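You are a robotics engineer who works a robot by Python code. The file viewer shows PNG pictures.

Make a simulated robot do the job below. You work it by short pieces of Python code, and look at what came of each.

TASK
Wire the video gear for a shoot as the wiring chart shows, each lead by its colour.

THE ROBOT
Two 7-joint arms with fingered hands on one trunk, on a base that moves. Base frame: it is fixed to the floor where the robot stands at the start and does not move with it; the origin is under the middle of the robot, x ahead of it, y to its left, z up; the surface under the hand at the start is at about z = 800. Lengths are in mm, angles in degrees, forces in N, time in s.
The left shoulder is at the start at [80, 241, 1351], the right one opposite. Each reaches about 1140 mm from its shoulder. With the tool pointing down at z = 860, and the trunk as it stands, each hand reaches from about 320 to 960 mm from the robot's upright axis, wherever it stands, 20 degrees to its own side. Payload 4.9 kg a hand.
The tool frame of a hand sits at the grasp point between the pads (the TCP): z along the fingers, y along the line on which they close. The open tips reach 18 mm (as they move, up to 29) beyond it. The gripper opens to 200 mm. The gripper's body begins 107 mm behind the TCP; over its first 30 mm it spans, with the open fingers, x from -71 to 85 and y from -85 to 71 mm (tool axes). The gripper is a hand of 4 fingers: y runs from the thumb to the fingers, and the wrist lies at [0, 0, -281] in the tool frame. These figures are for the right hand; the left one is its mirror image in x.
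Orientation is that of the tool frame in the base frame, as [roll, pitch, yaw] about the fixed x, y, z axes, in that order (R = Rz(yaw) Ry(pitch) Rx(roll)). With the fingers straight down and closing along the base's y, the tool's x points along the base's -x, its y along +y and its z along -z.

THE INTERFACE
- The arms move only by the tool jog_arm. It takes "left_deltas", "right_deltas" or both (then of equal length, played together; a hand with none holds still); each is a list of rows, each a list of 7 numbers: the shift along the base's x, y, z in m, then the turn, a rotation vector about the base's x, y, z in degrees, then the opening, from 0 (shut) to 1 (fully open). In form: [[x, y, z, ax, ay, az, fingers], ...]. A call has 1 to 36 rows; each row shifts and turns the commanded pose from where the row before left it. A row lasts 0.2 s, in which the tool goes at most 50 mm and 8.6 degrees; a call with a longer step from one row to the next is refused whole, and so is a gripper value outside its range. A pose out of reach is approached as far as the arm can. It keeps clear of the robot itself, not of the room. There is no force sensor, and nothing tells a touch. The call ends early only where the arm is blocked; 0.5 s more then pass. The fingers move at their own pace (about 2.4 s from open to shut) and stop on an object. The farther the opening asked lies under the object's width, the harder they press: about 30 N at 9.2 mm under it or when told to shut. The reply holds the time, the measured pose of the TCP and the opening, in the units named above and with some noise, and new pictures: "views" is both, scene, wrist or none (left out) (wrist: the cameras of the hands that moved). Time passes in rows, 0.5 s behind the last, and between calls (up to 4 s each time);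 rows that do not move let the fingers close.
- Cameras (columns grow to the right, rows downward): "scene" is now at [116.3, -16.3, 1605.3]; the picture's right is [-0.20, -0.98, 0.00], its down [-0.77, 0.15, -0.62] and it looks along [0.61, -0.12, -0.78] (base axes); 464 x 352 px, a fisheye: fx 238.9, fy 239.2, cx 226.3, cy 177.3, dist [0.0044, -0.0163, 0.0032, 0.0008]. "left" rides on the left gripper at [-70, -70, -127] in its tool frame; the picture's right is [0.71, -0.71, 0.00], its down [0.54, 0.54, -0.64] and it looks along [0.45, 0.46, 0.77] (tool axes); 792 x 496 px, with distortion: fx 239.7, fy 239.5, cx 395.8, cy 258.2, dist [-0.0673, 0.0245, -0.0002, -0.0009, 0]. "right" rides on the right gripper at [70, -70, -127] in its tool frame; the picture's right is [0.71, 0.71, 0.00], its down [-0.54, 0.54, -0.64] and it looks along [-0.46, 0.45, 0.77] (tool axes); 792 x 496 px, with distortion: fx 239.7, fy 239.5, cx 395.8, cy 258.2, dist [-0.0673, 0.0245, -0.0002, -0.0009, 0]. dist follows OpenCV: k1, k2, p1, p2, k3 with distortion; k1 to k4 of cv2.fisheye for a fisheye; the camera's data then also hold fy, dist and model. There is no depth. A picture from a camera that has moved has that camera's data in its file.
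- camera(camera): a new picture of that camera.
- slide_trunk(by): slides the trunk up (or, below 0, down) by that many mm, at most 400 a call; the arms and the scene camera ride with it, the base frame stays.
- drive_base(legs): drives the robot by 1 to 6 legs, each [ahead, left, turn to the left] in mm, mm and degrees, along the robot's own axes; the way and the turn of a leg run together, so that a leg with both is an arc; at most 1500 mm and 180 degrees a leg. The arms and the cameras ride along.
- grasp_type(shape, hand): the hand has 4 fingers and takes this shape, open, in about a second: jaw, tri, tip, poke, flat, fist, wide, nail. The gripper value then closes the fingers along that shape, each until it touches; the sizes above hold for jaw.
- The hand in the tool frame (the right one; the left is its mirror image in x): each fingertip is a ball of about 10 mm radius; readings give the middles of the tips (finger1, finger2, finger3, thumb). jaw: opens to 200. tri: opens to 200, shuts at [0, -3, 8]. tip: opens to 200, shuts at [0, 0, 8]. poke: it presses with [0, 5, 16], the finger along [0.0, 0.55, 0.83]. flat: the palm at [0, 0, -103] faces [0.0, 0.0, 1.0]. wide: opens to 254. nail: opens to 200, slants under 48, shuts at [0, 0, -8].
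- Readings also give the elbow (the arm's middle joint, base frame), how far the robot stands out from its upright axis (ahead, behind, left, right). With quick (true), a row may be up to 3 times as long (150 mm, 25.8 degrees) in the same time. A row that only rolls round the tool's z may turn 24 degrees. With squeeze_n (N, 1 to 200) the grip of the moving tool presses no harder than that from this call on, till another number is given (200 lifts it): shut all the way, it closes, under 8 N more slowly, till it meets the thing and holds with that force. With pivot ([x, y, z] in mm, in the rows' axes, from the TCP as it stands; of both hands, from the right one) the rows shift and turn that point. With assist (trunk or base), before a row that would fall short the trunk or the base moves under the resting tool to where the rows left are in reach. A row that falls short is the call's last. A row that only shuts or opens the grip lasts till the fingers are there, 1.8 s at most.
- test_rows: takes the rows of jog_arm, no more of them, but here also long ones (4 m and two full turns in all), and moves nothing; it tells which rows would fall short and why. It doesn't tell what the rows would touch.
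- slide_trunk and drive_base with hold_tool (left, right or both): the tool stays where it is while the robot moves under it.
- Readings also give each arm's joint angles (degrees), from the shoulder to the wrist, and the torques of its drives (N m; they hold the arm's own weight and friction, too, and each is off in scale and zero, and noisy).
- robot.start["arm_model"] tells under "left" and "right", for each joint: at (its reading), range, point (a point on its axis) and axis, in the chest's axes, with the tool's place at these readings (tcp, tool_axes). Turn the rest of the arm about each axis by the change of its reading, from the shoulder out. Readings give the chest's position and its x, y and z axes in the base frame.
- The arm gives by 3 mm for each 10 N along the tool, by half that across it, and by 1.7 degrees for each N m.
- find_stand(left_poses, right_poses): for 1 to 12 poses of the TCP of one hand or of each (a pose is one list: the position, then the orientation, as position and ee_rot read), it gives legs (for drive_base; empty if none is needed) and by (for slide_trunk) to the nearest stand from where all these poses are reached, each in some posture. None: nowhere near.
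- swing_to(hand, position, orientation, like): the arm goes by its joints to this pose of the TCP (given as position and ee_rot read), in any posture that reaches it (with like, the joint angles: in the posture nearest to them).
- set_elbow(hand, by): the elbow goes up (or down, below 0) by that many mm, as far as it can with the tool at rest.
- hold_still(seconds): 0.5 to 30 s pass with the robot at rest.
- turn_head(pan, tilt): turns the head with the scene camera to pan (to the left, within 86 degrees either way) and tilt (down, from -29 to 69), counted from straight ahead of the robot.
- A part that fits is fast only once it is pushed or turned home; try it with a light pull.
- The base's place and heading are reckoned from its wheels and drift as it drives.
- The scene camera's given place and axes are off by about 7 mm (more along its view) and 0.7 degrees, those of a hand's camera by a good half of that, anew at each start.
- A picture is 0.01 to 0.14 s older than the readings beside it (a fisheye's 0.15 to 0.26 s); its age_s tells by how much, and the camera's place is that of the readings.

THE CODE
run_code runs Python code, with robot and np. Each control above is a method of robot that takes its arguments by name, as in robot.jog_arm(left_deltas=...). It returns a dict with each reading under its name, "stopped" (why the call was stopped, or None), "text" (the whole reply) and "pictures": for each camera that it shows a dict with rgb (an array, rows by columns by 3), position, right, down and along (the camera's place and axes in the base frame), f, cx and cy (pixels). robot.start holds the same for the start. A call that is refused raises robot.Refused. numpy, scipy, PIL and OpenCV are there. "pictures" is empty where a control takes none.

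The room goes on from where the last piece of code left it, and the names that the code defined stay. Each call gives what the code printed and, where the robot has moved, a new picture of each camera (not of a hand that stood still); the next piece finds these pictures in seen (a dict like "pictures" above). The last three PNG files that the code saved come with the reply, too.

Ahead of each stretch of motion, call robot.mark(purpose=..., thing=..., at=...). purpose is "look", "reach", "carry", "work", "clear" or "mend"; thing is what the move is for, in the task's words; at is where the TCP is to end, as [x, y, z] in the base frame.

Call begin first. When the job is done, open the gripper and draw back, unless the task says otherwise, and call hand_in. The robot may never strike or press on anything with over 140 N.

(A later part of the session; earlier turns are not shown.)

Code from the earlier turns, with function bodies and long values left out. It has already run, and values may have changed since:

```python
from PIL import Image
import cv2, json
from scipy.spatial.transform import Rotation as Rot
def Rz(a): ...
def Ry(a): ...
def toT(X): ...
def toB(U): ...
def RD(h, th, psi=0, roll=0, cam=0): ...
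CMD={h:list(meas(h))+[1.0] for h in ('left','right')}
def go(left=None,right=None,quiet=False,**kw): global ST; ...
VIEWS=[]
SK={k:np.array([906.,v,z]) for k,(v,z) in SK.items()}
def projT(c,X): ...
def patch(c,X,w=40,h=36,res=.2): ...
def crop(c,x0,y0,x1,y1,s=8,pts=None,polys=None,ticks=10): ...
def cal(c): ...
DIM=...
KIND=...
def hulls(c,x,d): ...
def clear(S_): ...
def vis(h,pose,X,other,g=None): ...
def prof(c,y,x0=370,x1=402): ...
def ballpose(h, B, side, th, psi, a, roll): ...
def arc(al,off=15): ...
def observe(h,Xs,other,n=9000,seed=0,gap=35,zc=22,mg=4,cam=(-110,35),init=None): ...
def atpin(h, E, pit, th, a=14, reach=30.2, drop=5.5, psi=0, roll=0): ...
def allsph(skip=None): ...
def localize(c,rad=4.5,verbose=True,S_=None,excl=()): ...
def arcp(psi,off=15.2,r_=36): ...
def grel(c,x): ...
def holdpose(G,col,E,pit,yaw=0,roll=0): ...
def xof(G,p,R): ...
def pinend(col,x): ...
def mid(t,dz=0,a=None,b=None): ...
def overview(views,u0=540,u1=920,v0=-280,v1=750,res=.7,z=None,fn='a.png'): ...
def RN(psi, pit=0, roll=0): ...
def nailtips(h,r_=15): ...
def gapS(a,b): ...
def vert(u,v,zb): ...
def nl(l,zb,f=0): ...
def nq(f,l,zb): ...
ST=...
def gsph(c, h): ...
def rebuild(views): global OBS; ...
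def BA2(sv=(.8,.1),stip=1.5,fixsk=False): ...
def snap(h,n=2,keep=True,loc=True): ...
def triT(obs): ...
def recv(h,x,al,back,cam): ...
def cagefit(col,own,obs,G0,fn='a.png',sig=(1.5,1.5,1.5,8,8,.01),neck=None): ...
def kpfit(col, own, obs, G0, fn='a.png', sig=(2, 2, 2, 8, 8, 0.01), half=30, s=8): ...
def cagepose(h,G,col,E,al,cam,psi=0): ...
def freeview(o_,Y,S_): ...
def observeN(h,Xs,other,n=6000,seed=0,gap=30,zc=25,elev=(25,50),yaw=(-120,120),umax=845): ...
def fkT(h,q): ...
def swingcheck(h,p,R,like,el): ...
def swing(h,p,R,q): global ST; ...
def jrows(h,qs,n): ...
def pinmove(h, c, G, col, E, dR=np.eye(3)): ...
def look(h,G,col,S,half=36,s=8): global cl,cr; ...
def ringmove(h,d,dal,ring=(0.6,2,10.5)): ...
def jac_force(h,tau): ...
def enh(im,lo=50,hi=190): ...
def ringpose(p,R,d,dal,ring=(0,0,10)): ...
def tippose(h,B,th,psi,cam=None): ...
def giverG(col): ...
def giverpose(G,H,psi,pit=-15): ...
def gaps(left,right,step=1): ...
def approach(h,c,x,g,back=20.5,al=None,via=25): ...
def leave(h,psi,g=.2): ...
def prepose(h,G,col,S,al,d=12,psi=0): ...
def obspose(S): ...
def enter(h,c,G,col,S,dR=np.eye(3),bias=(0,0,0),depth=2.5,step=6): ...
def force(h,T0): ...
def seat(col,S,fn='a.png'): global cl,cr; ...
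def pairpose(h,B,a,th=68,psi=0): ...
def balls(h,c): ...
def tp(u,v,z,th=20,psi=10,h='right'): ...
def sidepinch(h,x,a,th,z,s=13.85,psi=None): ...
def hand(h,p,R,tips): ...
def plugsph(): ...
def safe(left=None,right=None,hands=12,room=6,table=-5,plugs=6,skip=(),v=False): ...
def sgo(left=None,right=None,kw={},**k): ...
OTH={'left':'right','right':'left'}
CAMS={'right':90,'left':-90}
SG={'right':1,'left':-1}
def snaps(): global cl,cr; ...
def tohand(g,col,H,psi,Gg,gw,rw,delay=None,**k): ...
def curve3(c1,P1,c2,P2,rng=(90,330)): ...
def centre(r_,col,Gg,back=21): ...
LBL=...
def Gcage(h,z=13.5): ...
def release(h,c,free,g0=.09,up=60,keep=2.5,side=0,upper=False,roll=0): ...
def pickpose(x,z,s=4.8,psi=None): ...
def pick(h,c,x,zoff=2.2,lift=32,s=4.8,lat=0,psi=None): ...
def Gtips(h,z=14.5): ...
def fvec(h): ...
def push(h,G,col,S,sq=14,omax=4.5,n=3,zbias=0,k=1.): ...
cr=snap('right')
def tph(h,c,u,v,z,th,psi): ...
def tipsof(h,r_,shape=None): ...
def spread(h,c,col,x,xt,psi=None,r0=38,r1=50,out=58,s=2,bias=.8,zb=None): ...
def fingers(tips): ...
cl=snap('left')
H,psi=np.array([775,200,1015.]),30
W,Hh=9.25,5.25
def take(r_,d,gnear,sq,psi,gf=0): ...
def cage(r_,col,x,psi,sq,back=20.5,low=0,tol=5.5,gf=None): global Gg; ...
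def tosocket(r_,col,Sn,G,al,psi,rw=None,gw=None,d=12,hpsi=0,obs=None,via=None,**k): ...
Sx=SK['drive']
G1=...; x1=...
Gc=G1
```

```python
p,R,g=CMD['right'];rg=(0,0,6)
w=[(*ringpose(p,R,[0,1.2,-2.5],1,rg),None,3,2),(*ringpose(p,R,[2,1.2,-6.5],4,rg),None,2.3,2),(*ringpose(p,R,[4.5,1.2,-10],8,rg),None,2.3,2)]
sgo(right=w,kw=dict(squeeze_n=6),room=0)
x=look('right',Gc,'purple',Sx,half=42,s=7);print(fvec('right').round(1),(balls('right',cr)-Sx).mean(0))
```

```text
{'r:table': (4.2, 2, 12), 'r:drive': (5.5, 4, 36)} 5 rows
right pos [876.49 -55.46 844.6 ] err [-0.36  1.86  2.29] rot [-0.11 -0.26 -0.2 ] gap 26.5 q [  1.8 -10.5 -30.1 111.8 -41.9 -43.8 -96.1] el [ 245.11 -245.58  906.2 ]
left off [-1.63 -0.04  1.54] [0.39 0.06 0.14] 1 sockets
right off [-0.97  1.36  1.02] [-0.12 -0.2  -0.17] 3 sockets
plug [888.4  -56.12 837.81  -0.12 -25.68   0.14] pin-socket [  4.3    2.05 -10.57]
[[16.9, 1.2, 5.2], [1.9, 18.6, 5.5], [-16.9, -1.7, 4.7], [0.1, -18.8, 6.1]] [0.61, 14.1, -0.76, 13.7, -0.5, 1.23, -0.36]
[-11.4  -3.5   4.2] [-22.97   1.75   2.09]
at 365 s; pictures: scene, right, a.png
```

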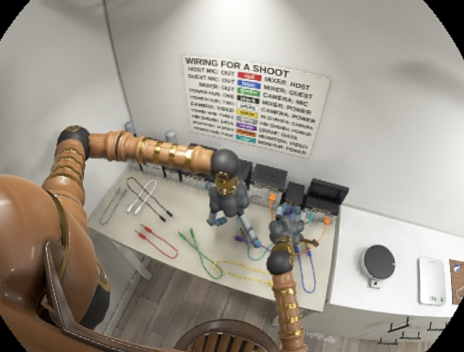

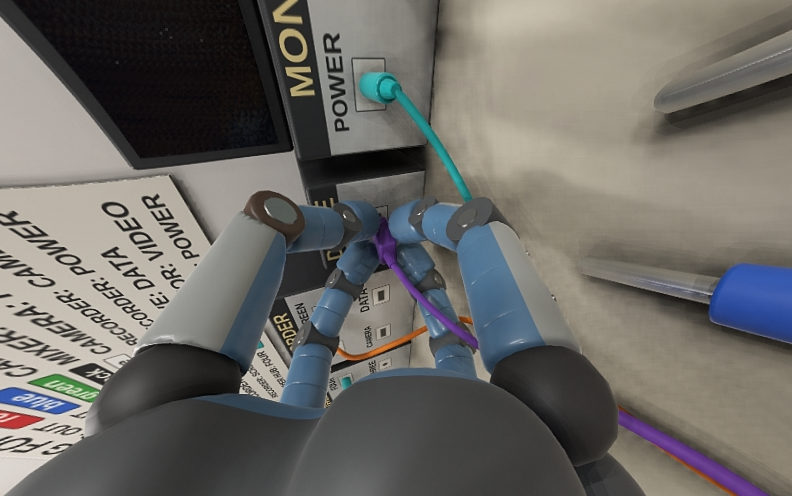

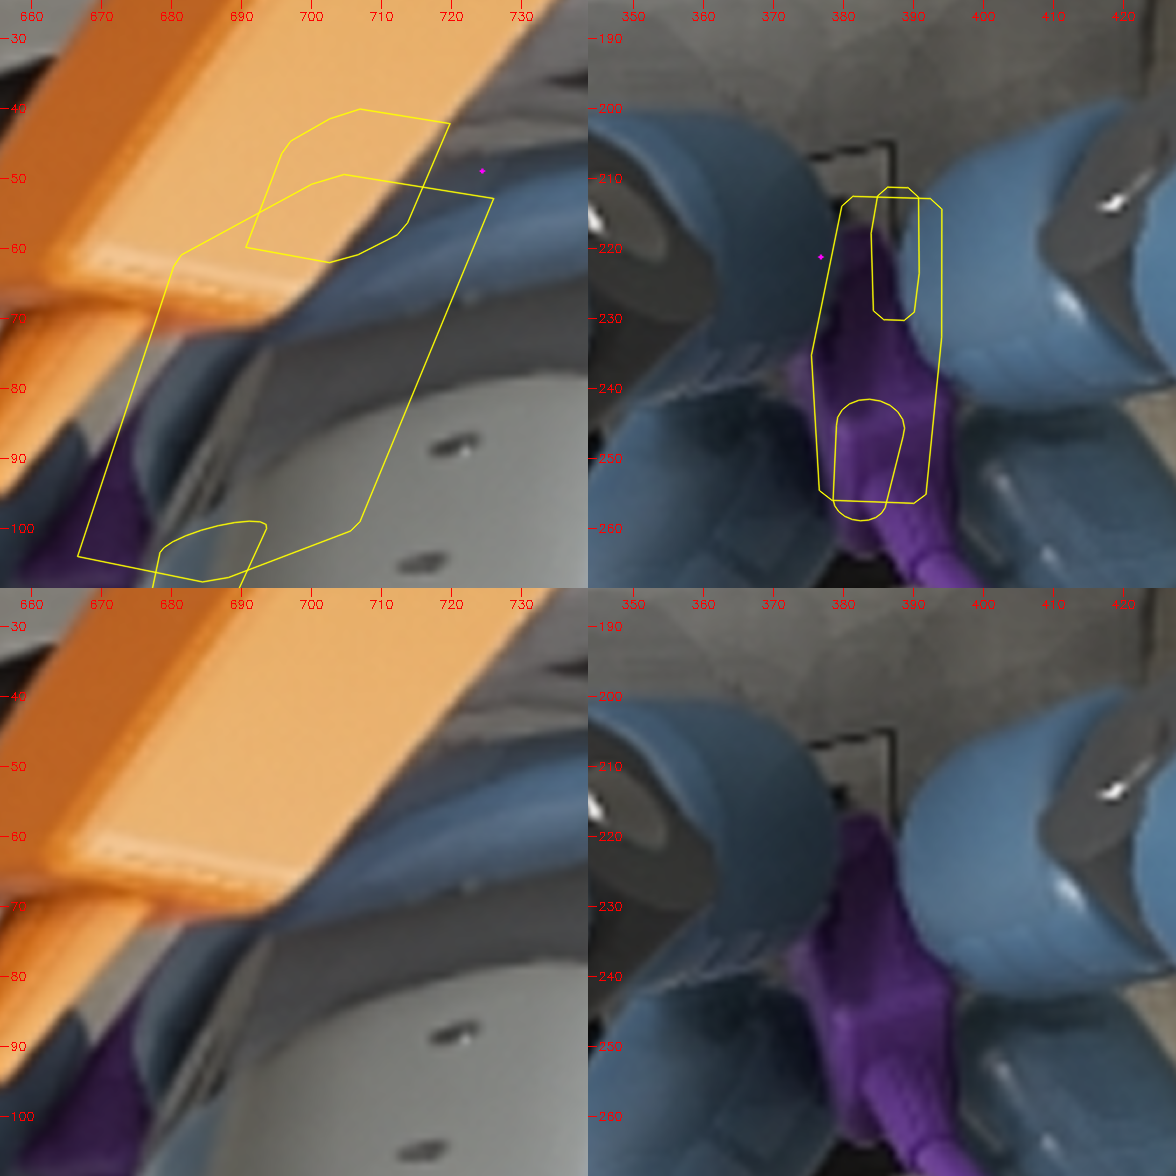

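```python
G0=grel(cr,np.r_[Sx-[19,0,0],0,-2,0])
x2,G2=kpfit('purple',cr,[(cl,(-27.5,W,-Hh),(658.5,106),1),(cr,(0,-W,-Hh),(386,217.3),.7),(cr,(-27.5,-W,Hh),(379.7,245),.6),(cr,(-27.5,-W,-Hh),(395.5,242.5),.6),(cr,(-27.5,W,Hh),(380.3,263.5),1),(cr,-38.5,(395.5,266),.8),(cr,-27.5,(387,253),1)],G0,sig=(4,3,2,10,10,6),half=40,s=8)
print(pinend('purple',x2)-Sx)
Image.fromarray(enh(crop(cal(cr),355,195,415,280,11),20,140)).save('b.png')
```

```text
res [-0.58  0.04 -0.45 -0.38  0.33 -0.05  0.42 -0.22  0.03  0.31 -1.24 -0.11  0.36  0.23] plug [884.69 -54.21 841.36  -7.42  -5.88  -0.59] 
 in hand: centre [-2.4   0.13  8.88] axis [-11.47 -29.2   94.95] pin end [-4.89 -6.22 29.54] | pin at [906.14 -57.01 839.13]
[2.44 1.21 0.18]
at 365 s; pictures: a.png, b.png
```

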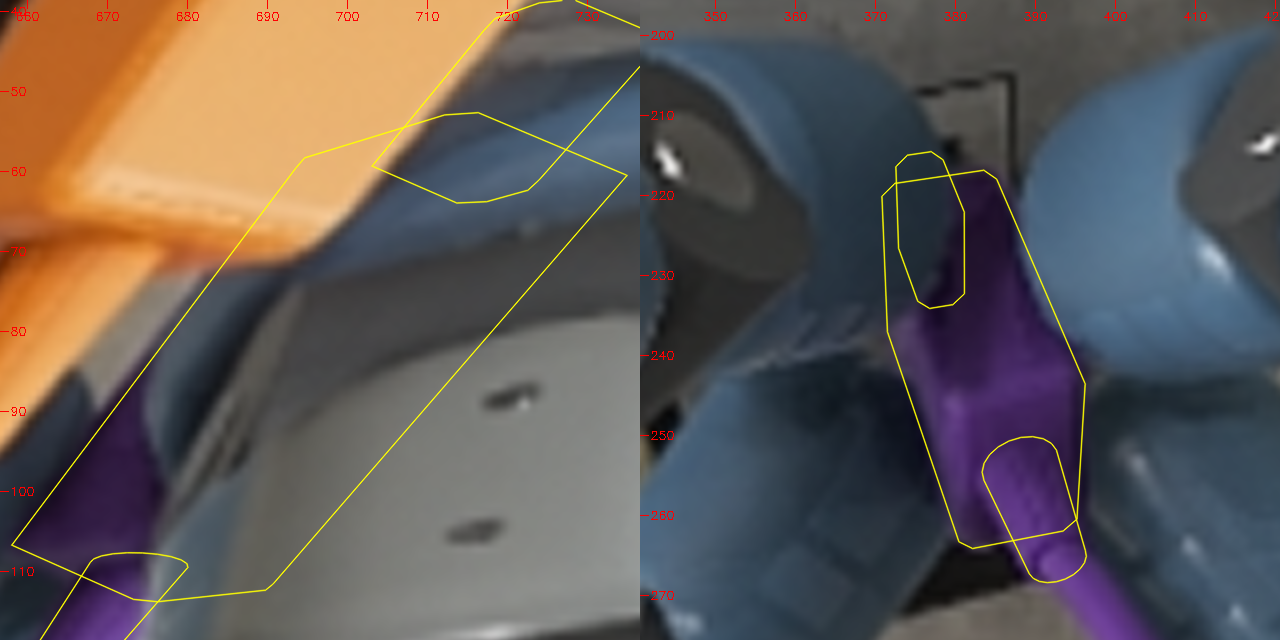

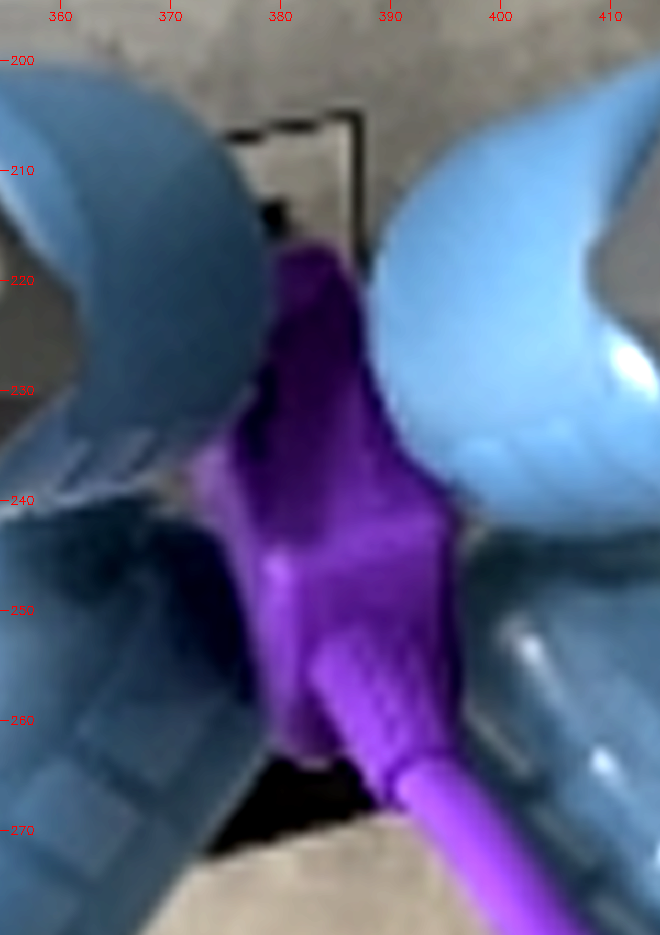

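```python
p,R,g=CMD['right']
w=[(*ringpose(p,R,[-1.2,-2.5,-1],.5,rg),None,3,2),(*ringpose(p,R,[-1.2,-4.5,-2],1,rg),None,2.3,2)]
sgo(right=w,kw=dict(squeeze_n=6,quiet=True),room=0)
def lookin(h,col,S,half=42,s=7,outs=(0,)):
    global cl,cr
    C=snaps();ims=[];d=DIM[KIND[col]];xs=np.r_[S-[13.85,0,0],0,0,0]
    for c in (C[OTH[h]],C[h]):
        c=cal(c);m=projT(c,xs[:3]+[-4,0,0])[0].astype(int);b=(m[0]-half,m[1]-half,m[0]+half,m[1]+half,s)
        ims.append(np.vstack([crop(c,*b,polys=hulls(c,xs,d)[:2],pts=projT(c,np.array([S]))),enh(crop(c,*b),10,170)]))
    Image.fromarray(np.hstack(ims)).save('a.png');t=np.array(ST[h+'_fingertips'])
    print('force',fvec(h).round(1),'ring',(balls(h,C[h])-S).mean(0).round(1),'r',np.hypot(t[:,0],t[:,1]).round(1),'tilt %.1f'%np.degrees(np.arcsin(-C[h]['tcp'][1][2,2])))
lookin('right','purple',Sx)
```

```text
{'r:table': (3.6, 1, 12), 'r:drive': (6.6, 1, 36), 'r:mon': (19.7, 1, 59)} 2 rows
left off [-1.45  0.53  1.3 ] [0.38 0.07 0.16] 1 sockets
right off [-0.32  3.47  1.54] [-0.17 -0.41  0.1 ] 3 sockets
force [-7.9  1.6  5.4] ring [-22.9  -0.    1. ] r [16.4 19.3 18.9 18.8] tilt 23.6
at 366 s; pictures: scene, a.png
```

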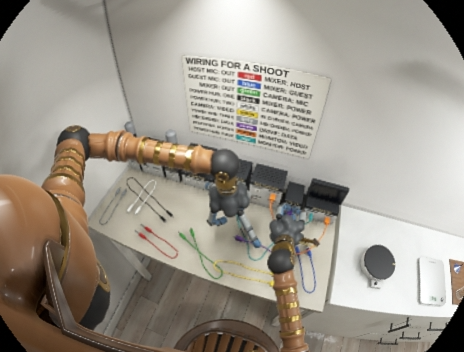

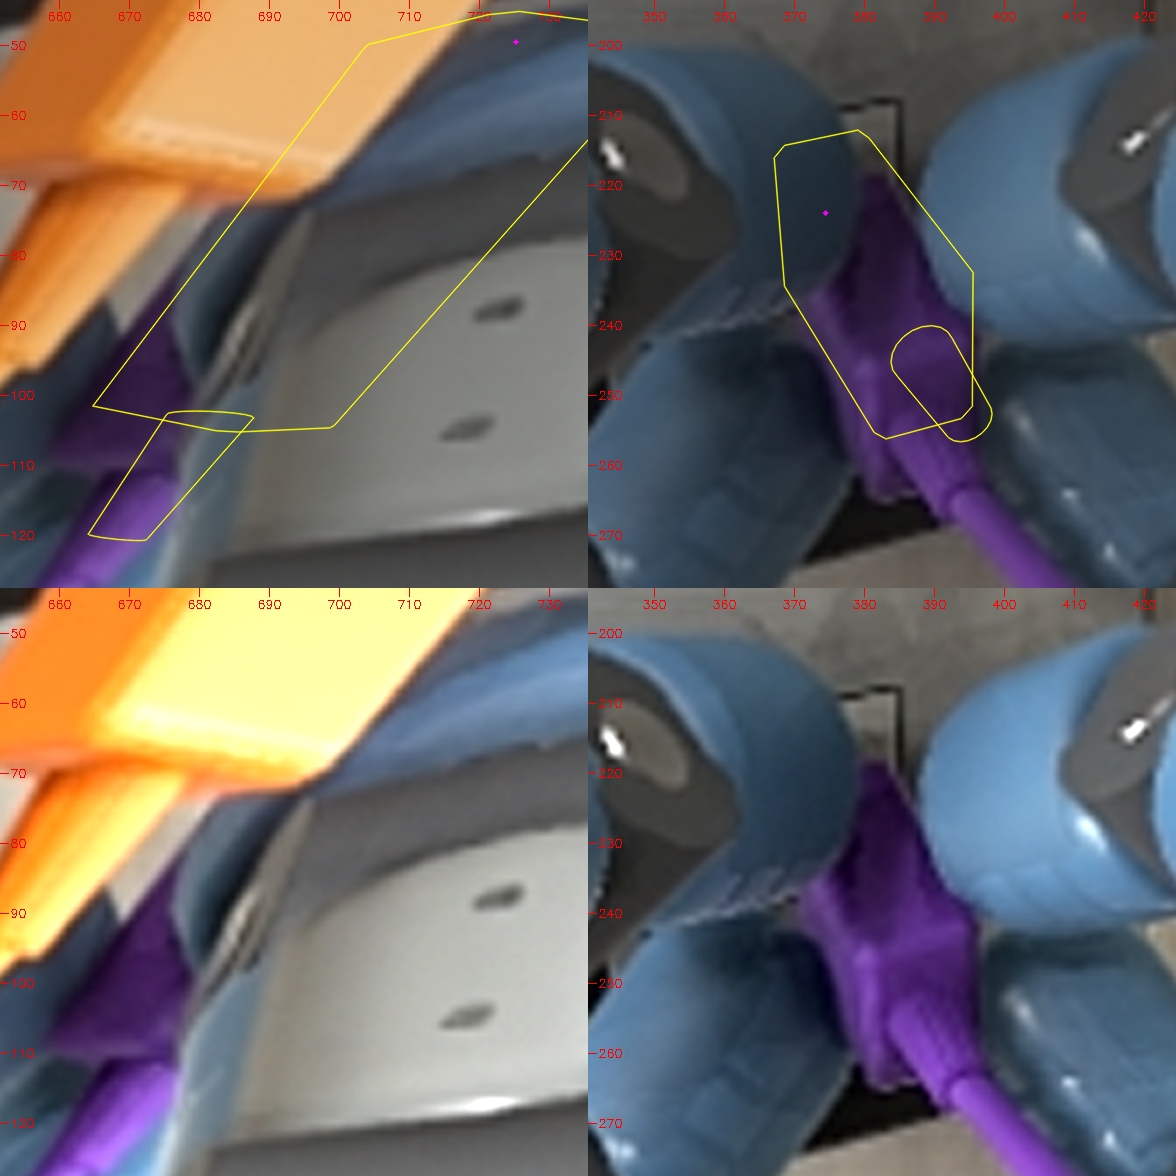

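```python
p,R,g=CMD['right']
go(right=[(p+[0,-1,0],R,None,3),(p+[8,-2.5,0],R,None,2.1)],squeeze_n=16,quiet=True)
lookin('right','purple',Sx)
```

```text
left off [-2.17  0.27  1.57] [0.32 0.04 0.14] 1 sockets
right off [-5.53  4.75  2.68] [ 0.04 -0.67  0.42] 3 sockets
force [-23.6   1.8   9.3] ring [-20.8  -0.7   2.5] r [13.6 15.  19.5 16.4] tilt 23.3
at 367 s; pictures: scene, a.png
```

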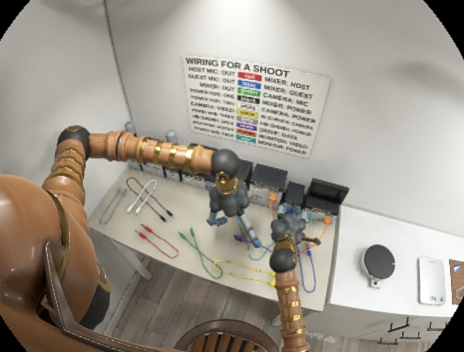

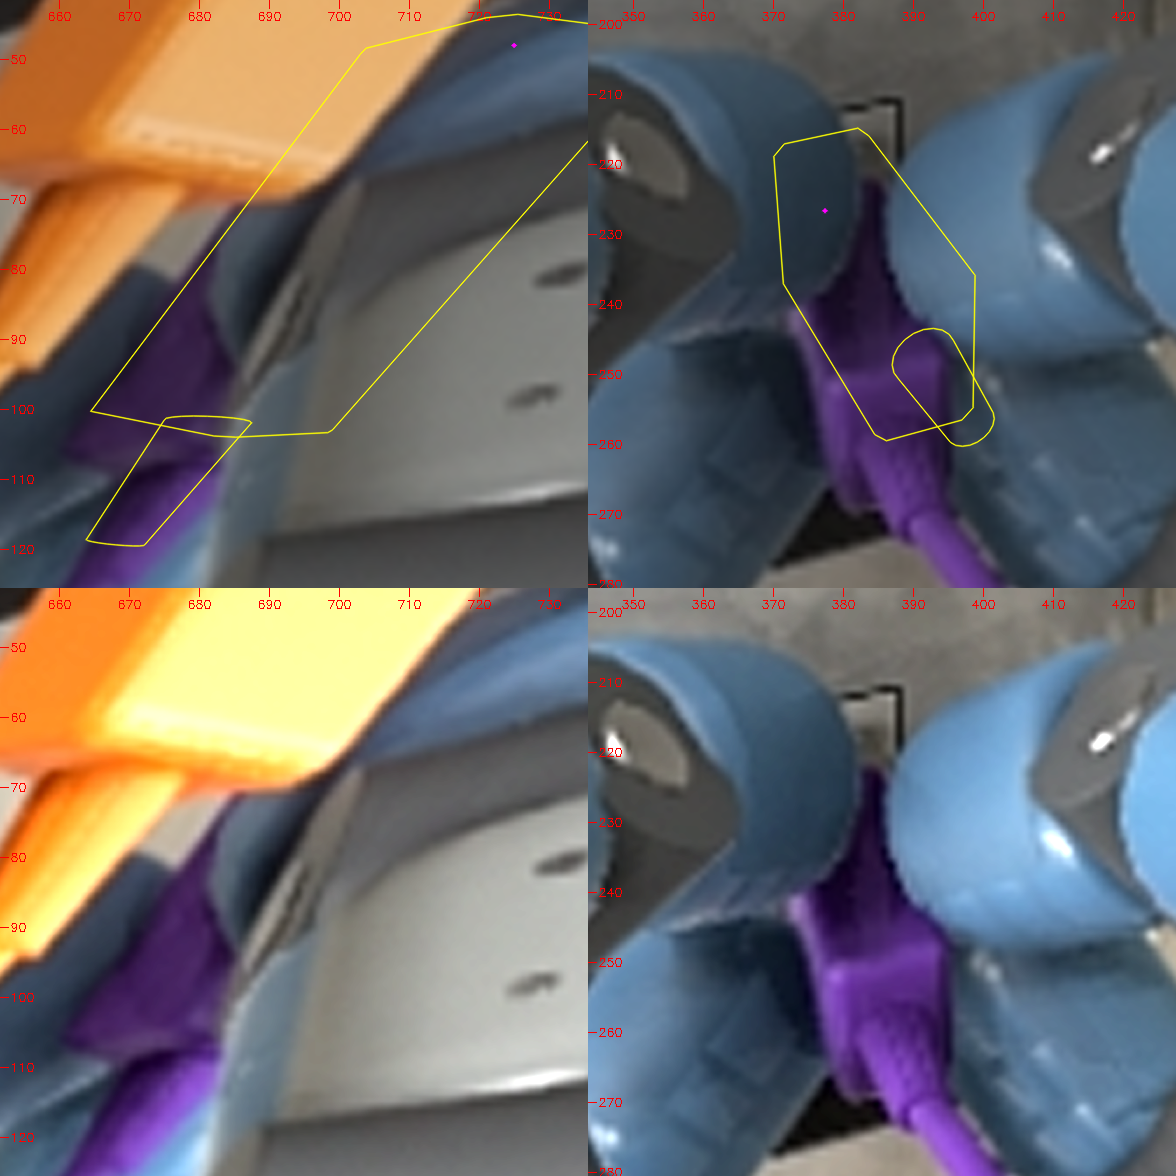

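```python
G0=grel(cr,np.r_[Sx-[19,-2,0],-4,-4,0])
x2,G2=kpfit('purple',cr,[(cl,(-27.5,W,-Hh),(660.5,107),1),(cr,(0,-W,-Hh),(385.5,222),.7),(cr,(-27.5,-W,Hh),(379.3,251.3),.6),(cr,(-27.5,-W,-Hh),(395,248.7),.6),(cr,(-27.5,W,Hh),(380.3,269.5),1),(cr,-38.5,(392.5,271.5),.8),(cr,(0,W,Hh),(371.5,241),1.2)],G0,sig=(4,3,2,10,10,6),half=40,s=8)
print(pinend('purple',x2)-Sx)
# earlier clear view of a USB socket
best=sorted([(np.linalg.norm(toT(cal(c)['position'])-Sx),i) for i,c in enumerate(VIEWS) if c['h']=='right' and any(k=='drive' for k,_ in c.get('ob',[]))])[:3];print(best)
Image.fromarray(np.hstack([cv2.resize(patch(cal(VIEWS[i]),Sx,36,24,.06),None,fx=1,fy=1) for _,i in best[:2]])).save('b.png')
```

```text
res [-0.3  -0.12 -0.1  -0.38  0.02 -0.07  0.31 -0.22 -0.14  0.1  -0.37  0.29  0.1   0.39] plug [884.14 -55.57 842.28  -7.84  -7.77  -1.68] 
 in hand: centre [-3.97  1.64  5.84] axis [ -8.61 -28.77  95.38] pin end [-5.84 -4.62 26.58] | pin at [905.49 -58.51 839.34]
[ 1.78 -0.29  0.39]
[(np.float64(160.46720598724625), 157), (np.float64(163.50099120413844), 155), (np.float64(169.91703307483556), 153)]
at 367 s; pictures: a.png, b.png
```

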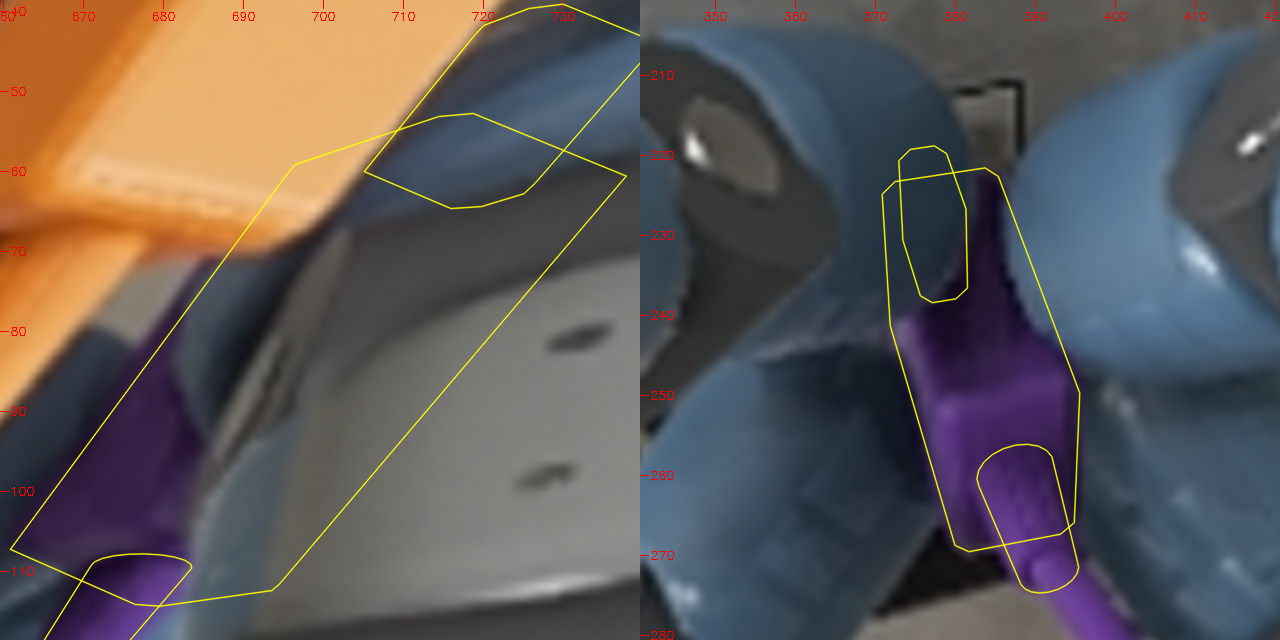

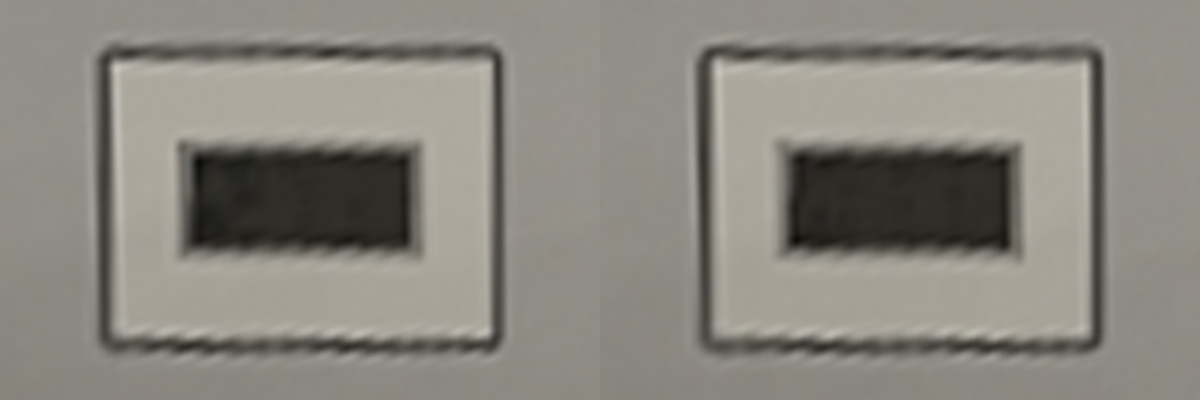

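```python
p,R,g=CMD['right']
go(right=[(p+[-5,0,0],R,None,2.6),(p+[-5.5,-.5,-1],R,.07,3),(None,None,None)],squeeze_n=200,quiet=True)
lookin('right','purple',Sx);print(ST['right_fingertips'])
cc=cal(cl);xs=np.r_[SK['rSCREEN']-[13.85,0,0],0,0,0]
Image.fromarray(crop(cc,630,0,792,130,7,polys=hulls(cc,xs,DIM['hdmi'])[:2])).save('b.png')
```

```text
left off [-1.42  0.4   1.5 ] [0.32 0.05 0.15] 1 sockets
right off [-0.45  3.96  4.27] [ 0.11 -0.69  0.33] 3 sockets
force [-12.1   2.8   8.9] ring [-21.9  -1.    4.8] r [ 9.5 12.7 20.2 14. ] tilt 23.3
[[9.3, 2.0, 1.1], [1.3, 12.6, 3.5], [-20.2, -0.8, 5.8], [0.3, -14.0, 4.3]]
at 368 s; pictures: scene, a.png, b.png
```

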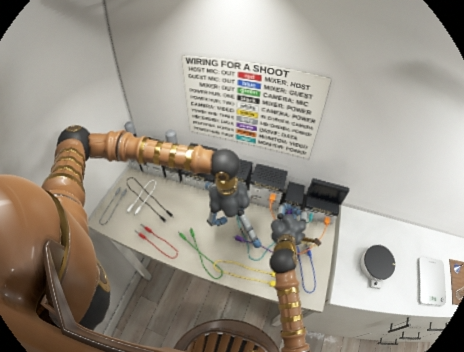

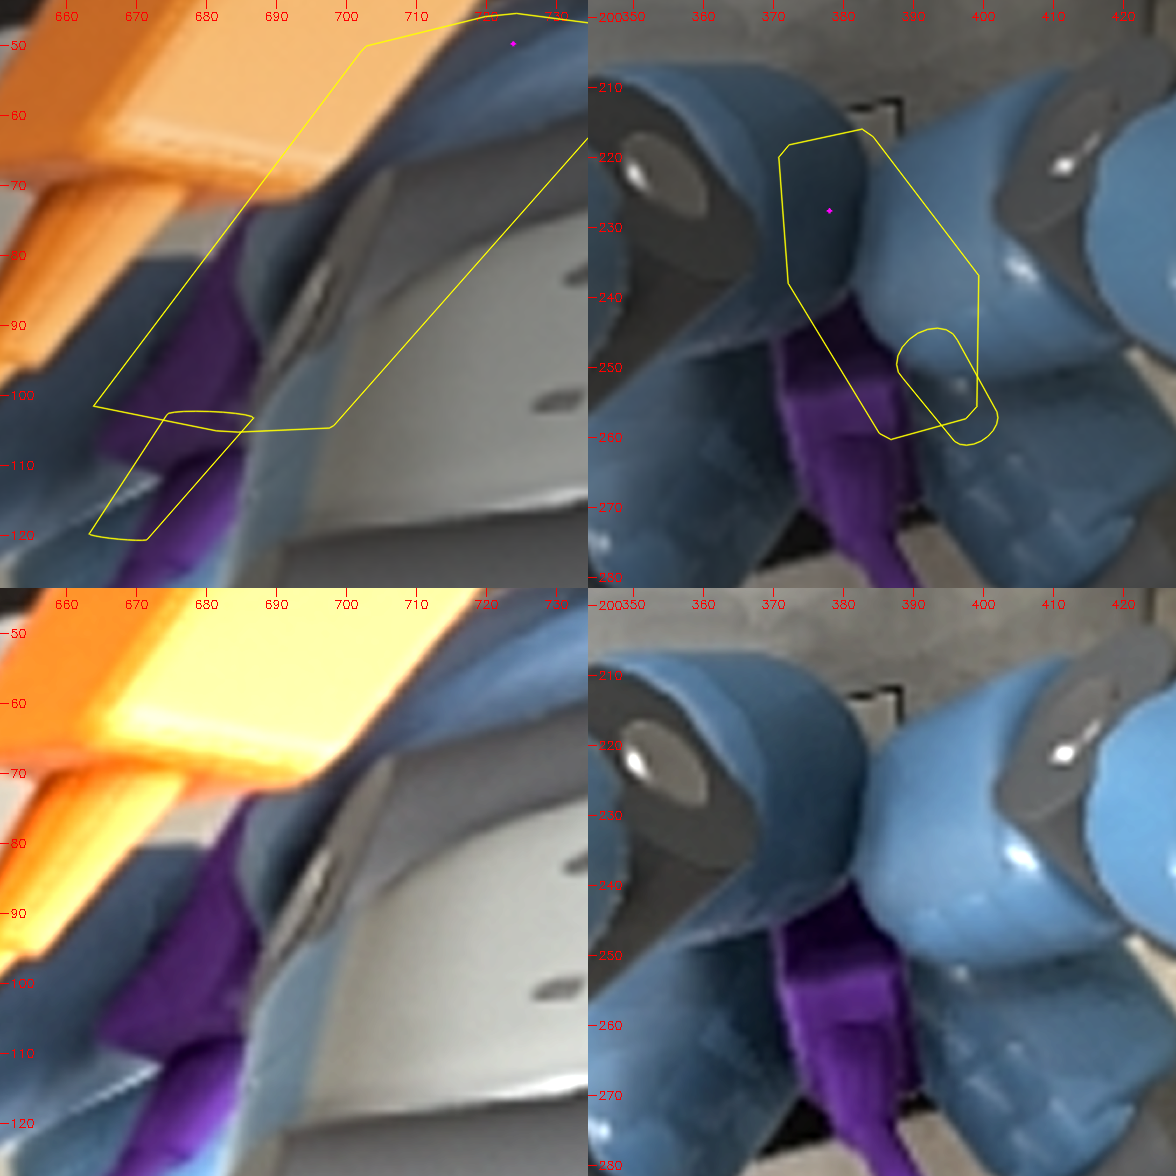

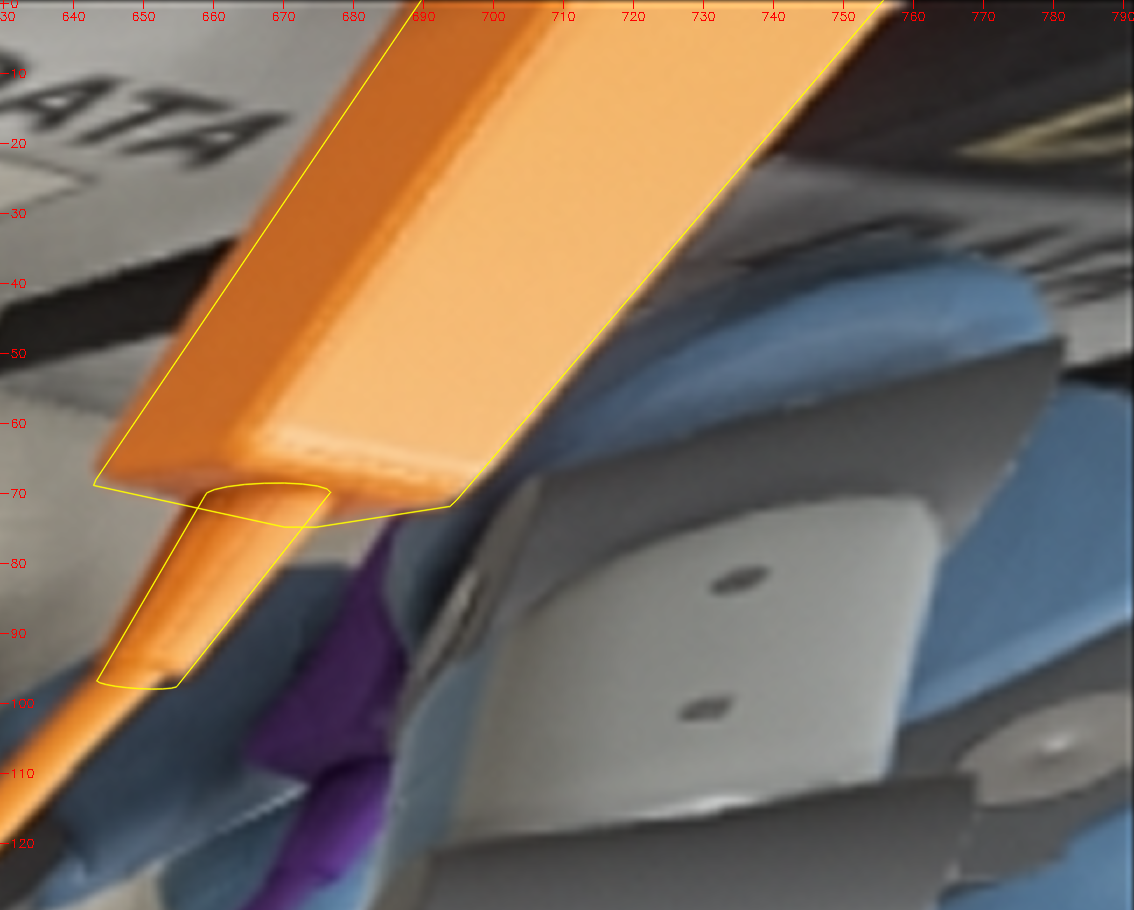

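```python
print(ST['right_finger_gap'],ST['text'][:700])
G0=grel(cr,np.r_[Sx-[19,-3,-4],-8,-15,0])
x2,G2=kpfit('purple',cr,[(cl,(-27.5,W,-Hh),(664.5,107.5),1),(cr,(-27.5,-W,Hh),(372,254.8),.6),(cr,(-27.5,-W,-Hh),(387.7,254),.6),(cr,(-27.5,W,-Hh),(390,271.5),1),(cr,(-27.5,W,Hh),(374.5,272),1.2),(cr,-38.5,(382.5,275.5),.8),(cr,(0,W,Hh),(370,246),2)],G0,sig=(4,3,2,10,10,6),half=40,s=8)
print(pinend('purple',x2)-Sx)
```

```text
24.8 time_s: 367.8
left_position: [725.4, -264.1, 903.6]
left_ee_rot: [-173.3, 1.6, -155.8]
left_finger_gap: 39.0
left_shape: nail
left_fingertips: [[-146.0, 0.1, -13.6], [0.3, 29.0, -7.2], [143.0, 0.0, -10.3], [-0.4, -29.0, -8.0]]
left_joint angles: [53.1, 80.1, -108.9, 126.4, 64.7, -77.3, -137.0]
left_joint torques: [1.59, 21.71, 15.28, 3.25, -0.49, -0.08, 0.1]
left_elbow: [786.6, 163.1, 1255.6]
right_position: [723.1, -502.9, 844.3]
right_ee_rot: [-121.4, 40.5, -142.2]
right_finger_gap: 24.8
right_shape: jaw
right_fingertips: [[9.3, 2.0, 1.1], [1.3, 12.6, 3.5], [-20.2, -0.8, 5.8], [0.3, -14.0, 4.3]]
right_joint angles: [1.8, -10.7, -28.9, 112.3, -39.3, -43.5, -98.4]
right_joint torques: [3.78,
res [-0.23 -0.07 -0.13  0.02  0.3  -0.47 -0.32 -0.1  -0.14  0.23 -0.08  0.43  0.27 -0.21] plug [884.63 -53.82 845.29  -8.16 -15.72  -3.88] 
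 in hand: centre [-7.94  1.97  5.73] axis [  1.02 -19.15  98.14] pin end [-7.71 -2.2  27.08] | pin at [905.35 -56.79 839.4 ]
[1.64 1.43 0.45]
at 368 s; pictures: a.png
```

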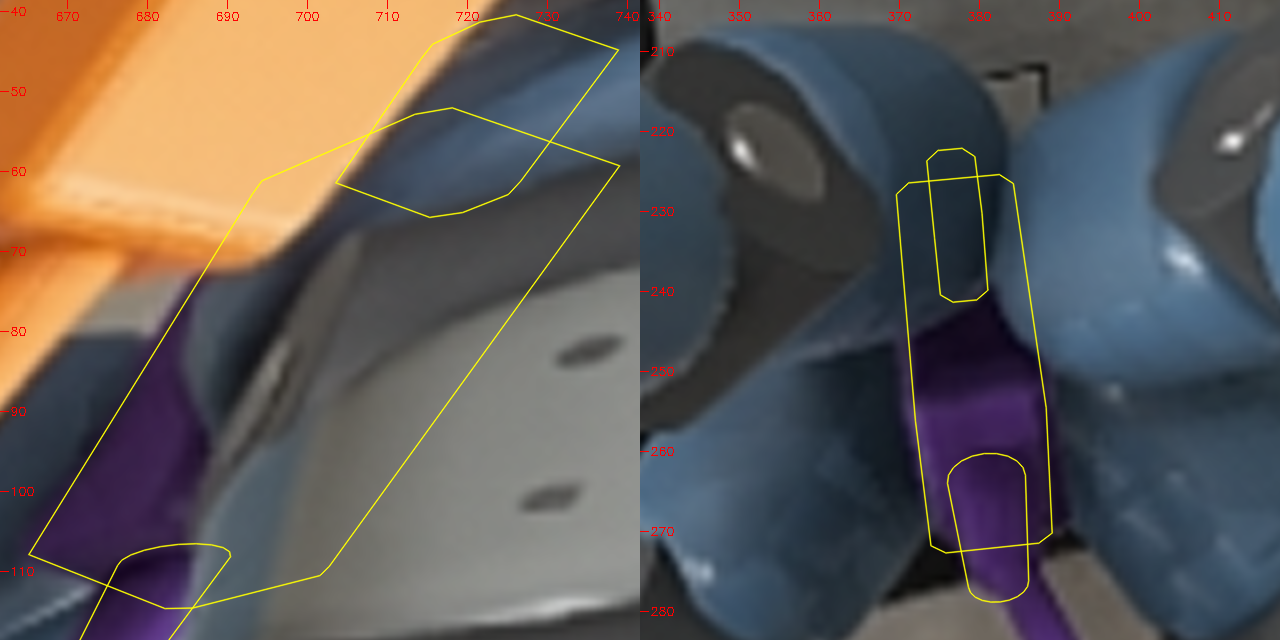

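```python
p,R,g=CMD['right']
robot.mark(purpose='mend',thing='purple plug into DRIVE DATA',at=toB(p+[6,-3,-3]).tolist())
go(right=[(None,None,None),(*ringpose(p,R,[-.5,-1,-.5],1.5,rg),None,3,2),(*ringpose(p,R,[-1,-2.5,-1.5],3,rg),None,3,2)],squeeze_n=6,quiet=True)
lookin('right','purple',Sx);print(ST['right_fingertips'],ST['right_finger_gap'],clear(hand('right',*cr['tcp'],np.array(ST['right_fingertips'])))['table'])
```

```text
left off [-1.49  0.34  1.39] [0.35 0.09 0.15] 1 sockets
right off [-0.93  4.59  2.6 ] [ 0.33 -0.71  0.33] 3 sockets
force [-10.5   1.5   8.7] ring [-21.8  -3.1   1.1] r [12.5 14.4 22.8 14.8] tilt 26.3
[[12.5, 0.8, 2.8], [1.2, 14.4, 4.6], [-22.7, -1.6, 8.0], [0.0, -14.8, 5.5]] 23.4 (np.float64(3.219539689489352), 30)
at 369 s; pictures: scene, right, a.png
```

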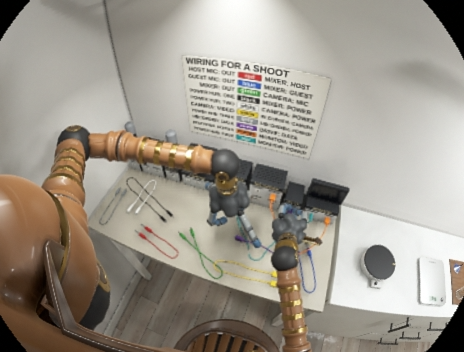

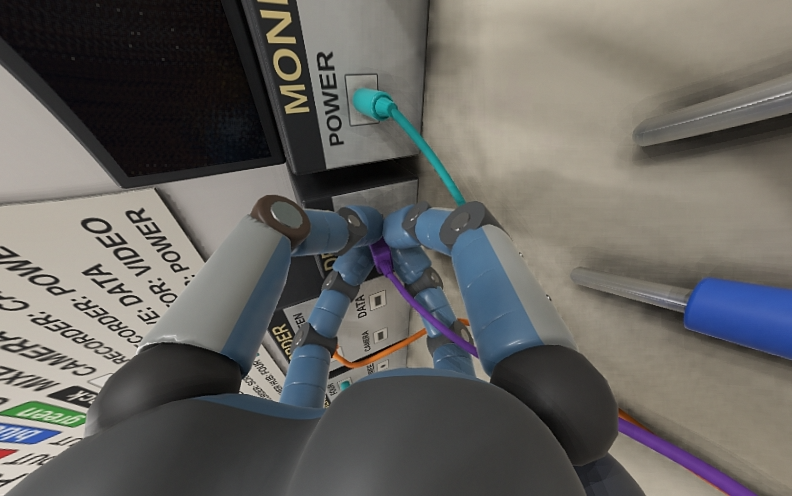

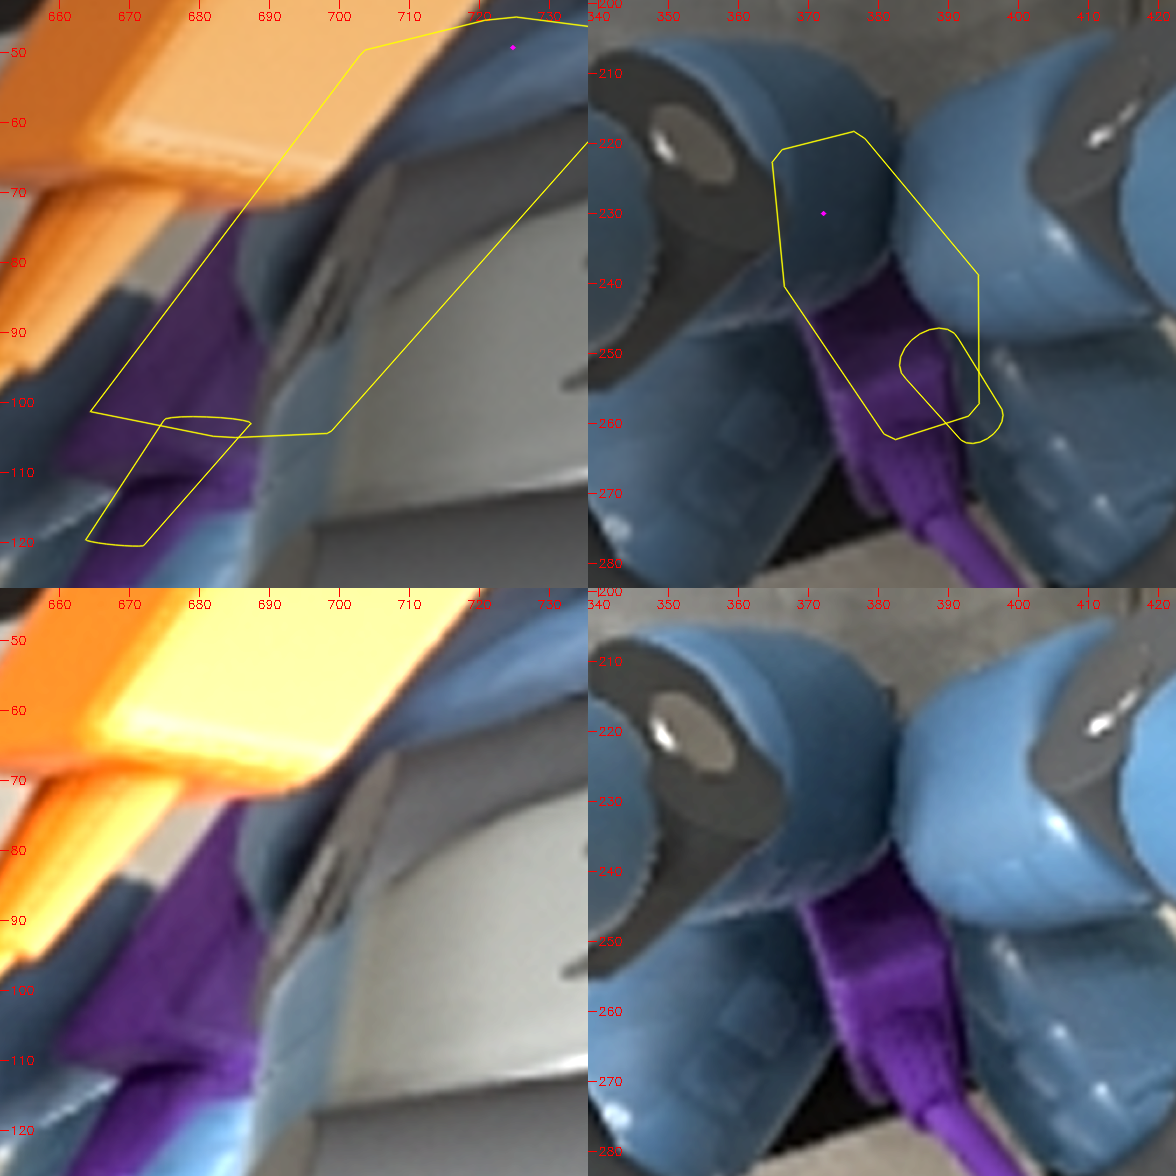

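```python
p,R,g=CMD['right']
go(right=[(*ringpose(p,R,[-1,-3,-.5],.5,rg),None,3.5,2),(*ringpose(p,R,[-1,-5.5,-1.5],1.5,rg),None,3,2)],quiet=True)
lookin('right','purple',Sx);print(ST['right_fingertips'],ST['right_finger_gap'],clear(hand('right',*cr['tcp'],np.array(ST['right_fingertips'])))['table'])
```

```text
left off [-1.68  0.48  1.5 ] [0.32 0.05 0.15] 1 sockets
right off [-1.5   5.38  1.73] [ 0.43 -0.78  0.3 ] 3 sockets
force [-7.9  5.5  6.8] ring [-22.7  -8.2  -2.4] r [14.3 17.  23.1 15.5] tilt 27.7
[[14.3, -0.3, 4.9], [3.2, 16.7, 6.4], [-23.1, -1.0, 8.3], [-0.3, -15.5, 5.9]] 21.3 (np.float64(-1.7025698143086174), 30)
at 370 s; pictures: scene, right, a.png
```

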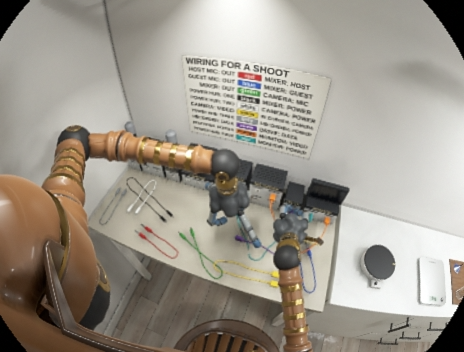

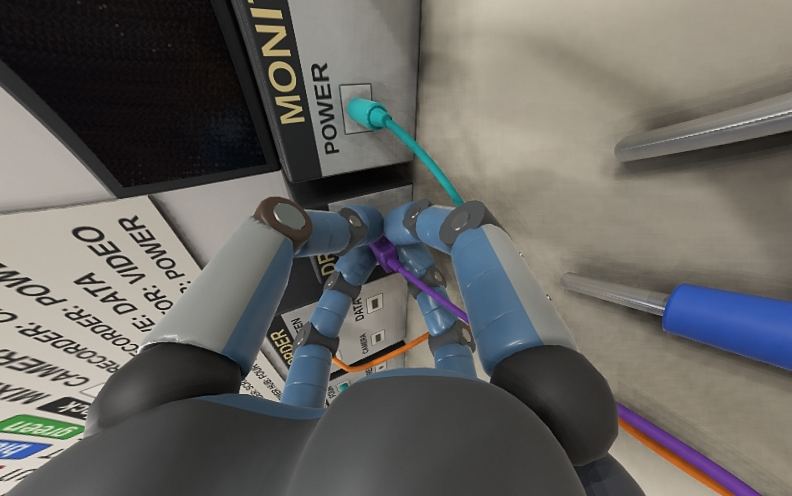

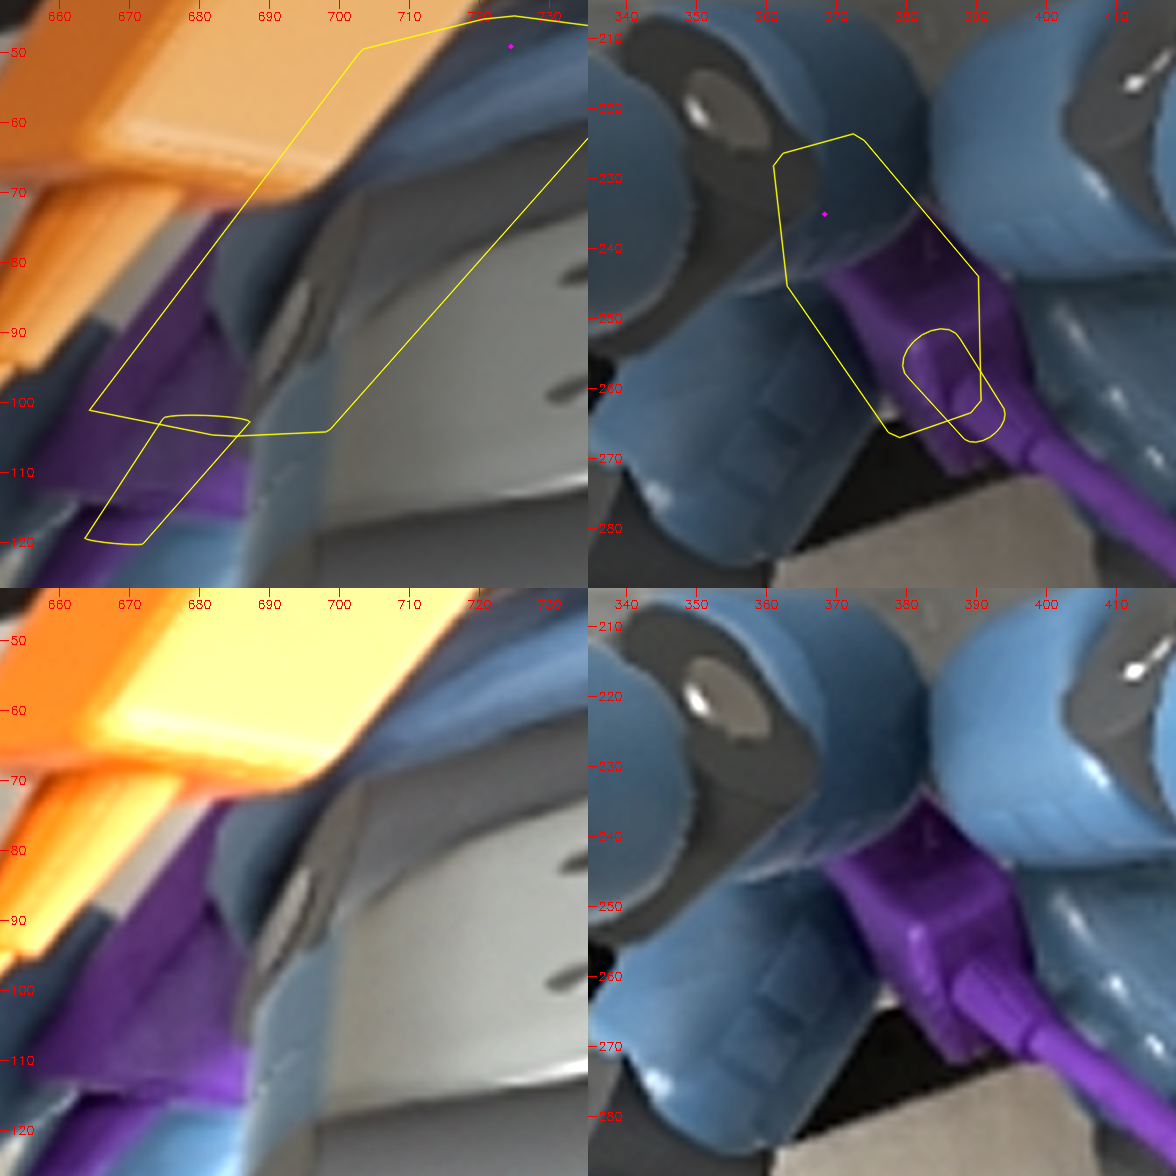

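```python
G0=grel(cr,np.r_[Sx-[20,0,1],0,4,0])
x2,G2=kpfit('purple',cr,[(cl,(-27.5,W,-Hh),(655.5,112.5),1),(cl,(-27.5,W,Hh),(672,114.5),1.5),(cr,(-27.5,-W,Hh),(381,254.8),.6),(cr,(-27.5,-W,-Hh),(395,247.3),.6),(cr,(-27.5,W,-Hh),(398.5,266),1.5),(cr,(-27.5,W,Hh),(386,273),.8),(cr,-38.5,(397.5,269.5),.8),(cr,-27.5,(389,260),1)],G0,sig=(4,3,3,10,10,10),half=40,s=8)
print(pinend('purple',x2)-Sx)
Image.fromarray(np.hstack([enh(crop(cal(cr),355,215,420,290,9),15,130),enh(crop(cal(cl),640,60,705,135,9),15,130)])).save('b.png')
```

```text
res [ 0.07  0.15 -1.07 -0.19 -0.15 -0.36 -0.09 -0.14 -0.27 -0.07 -0.67 -0.18  0.34  0.46  0.17  0.08] plug [881.41 -60.83 839.59  -3.16   4.03  -7.81] 
 in hand: centre [-7.44  1.89  5.34] axis [-32.96 -41.4   84.85] pin end [-14.61  -7.11  23.8 ] | pin at [903.07 -62.02 841.12]
[-0.63 -3.8   2.17]
at 370 s; pictures: a.png, b.png
```

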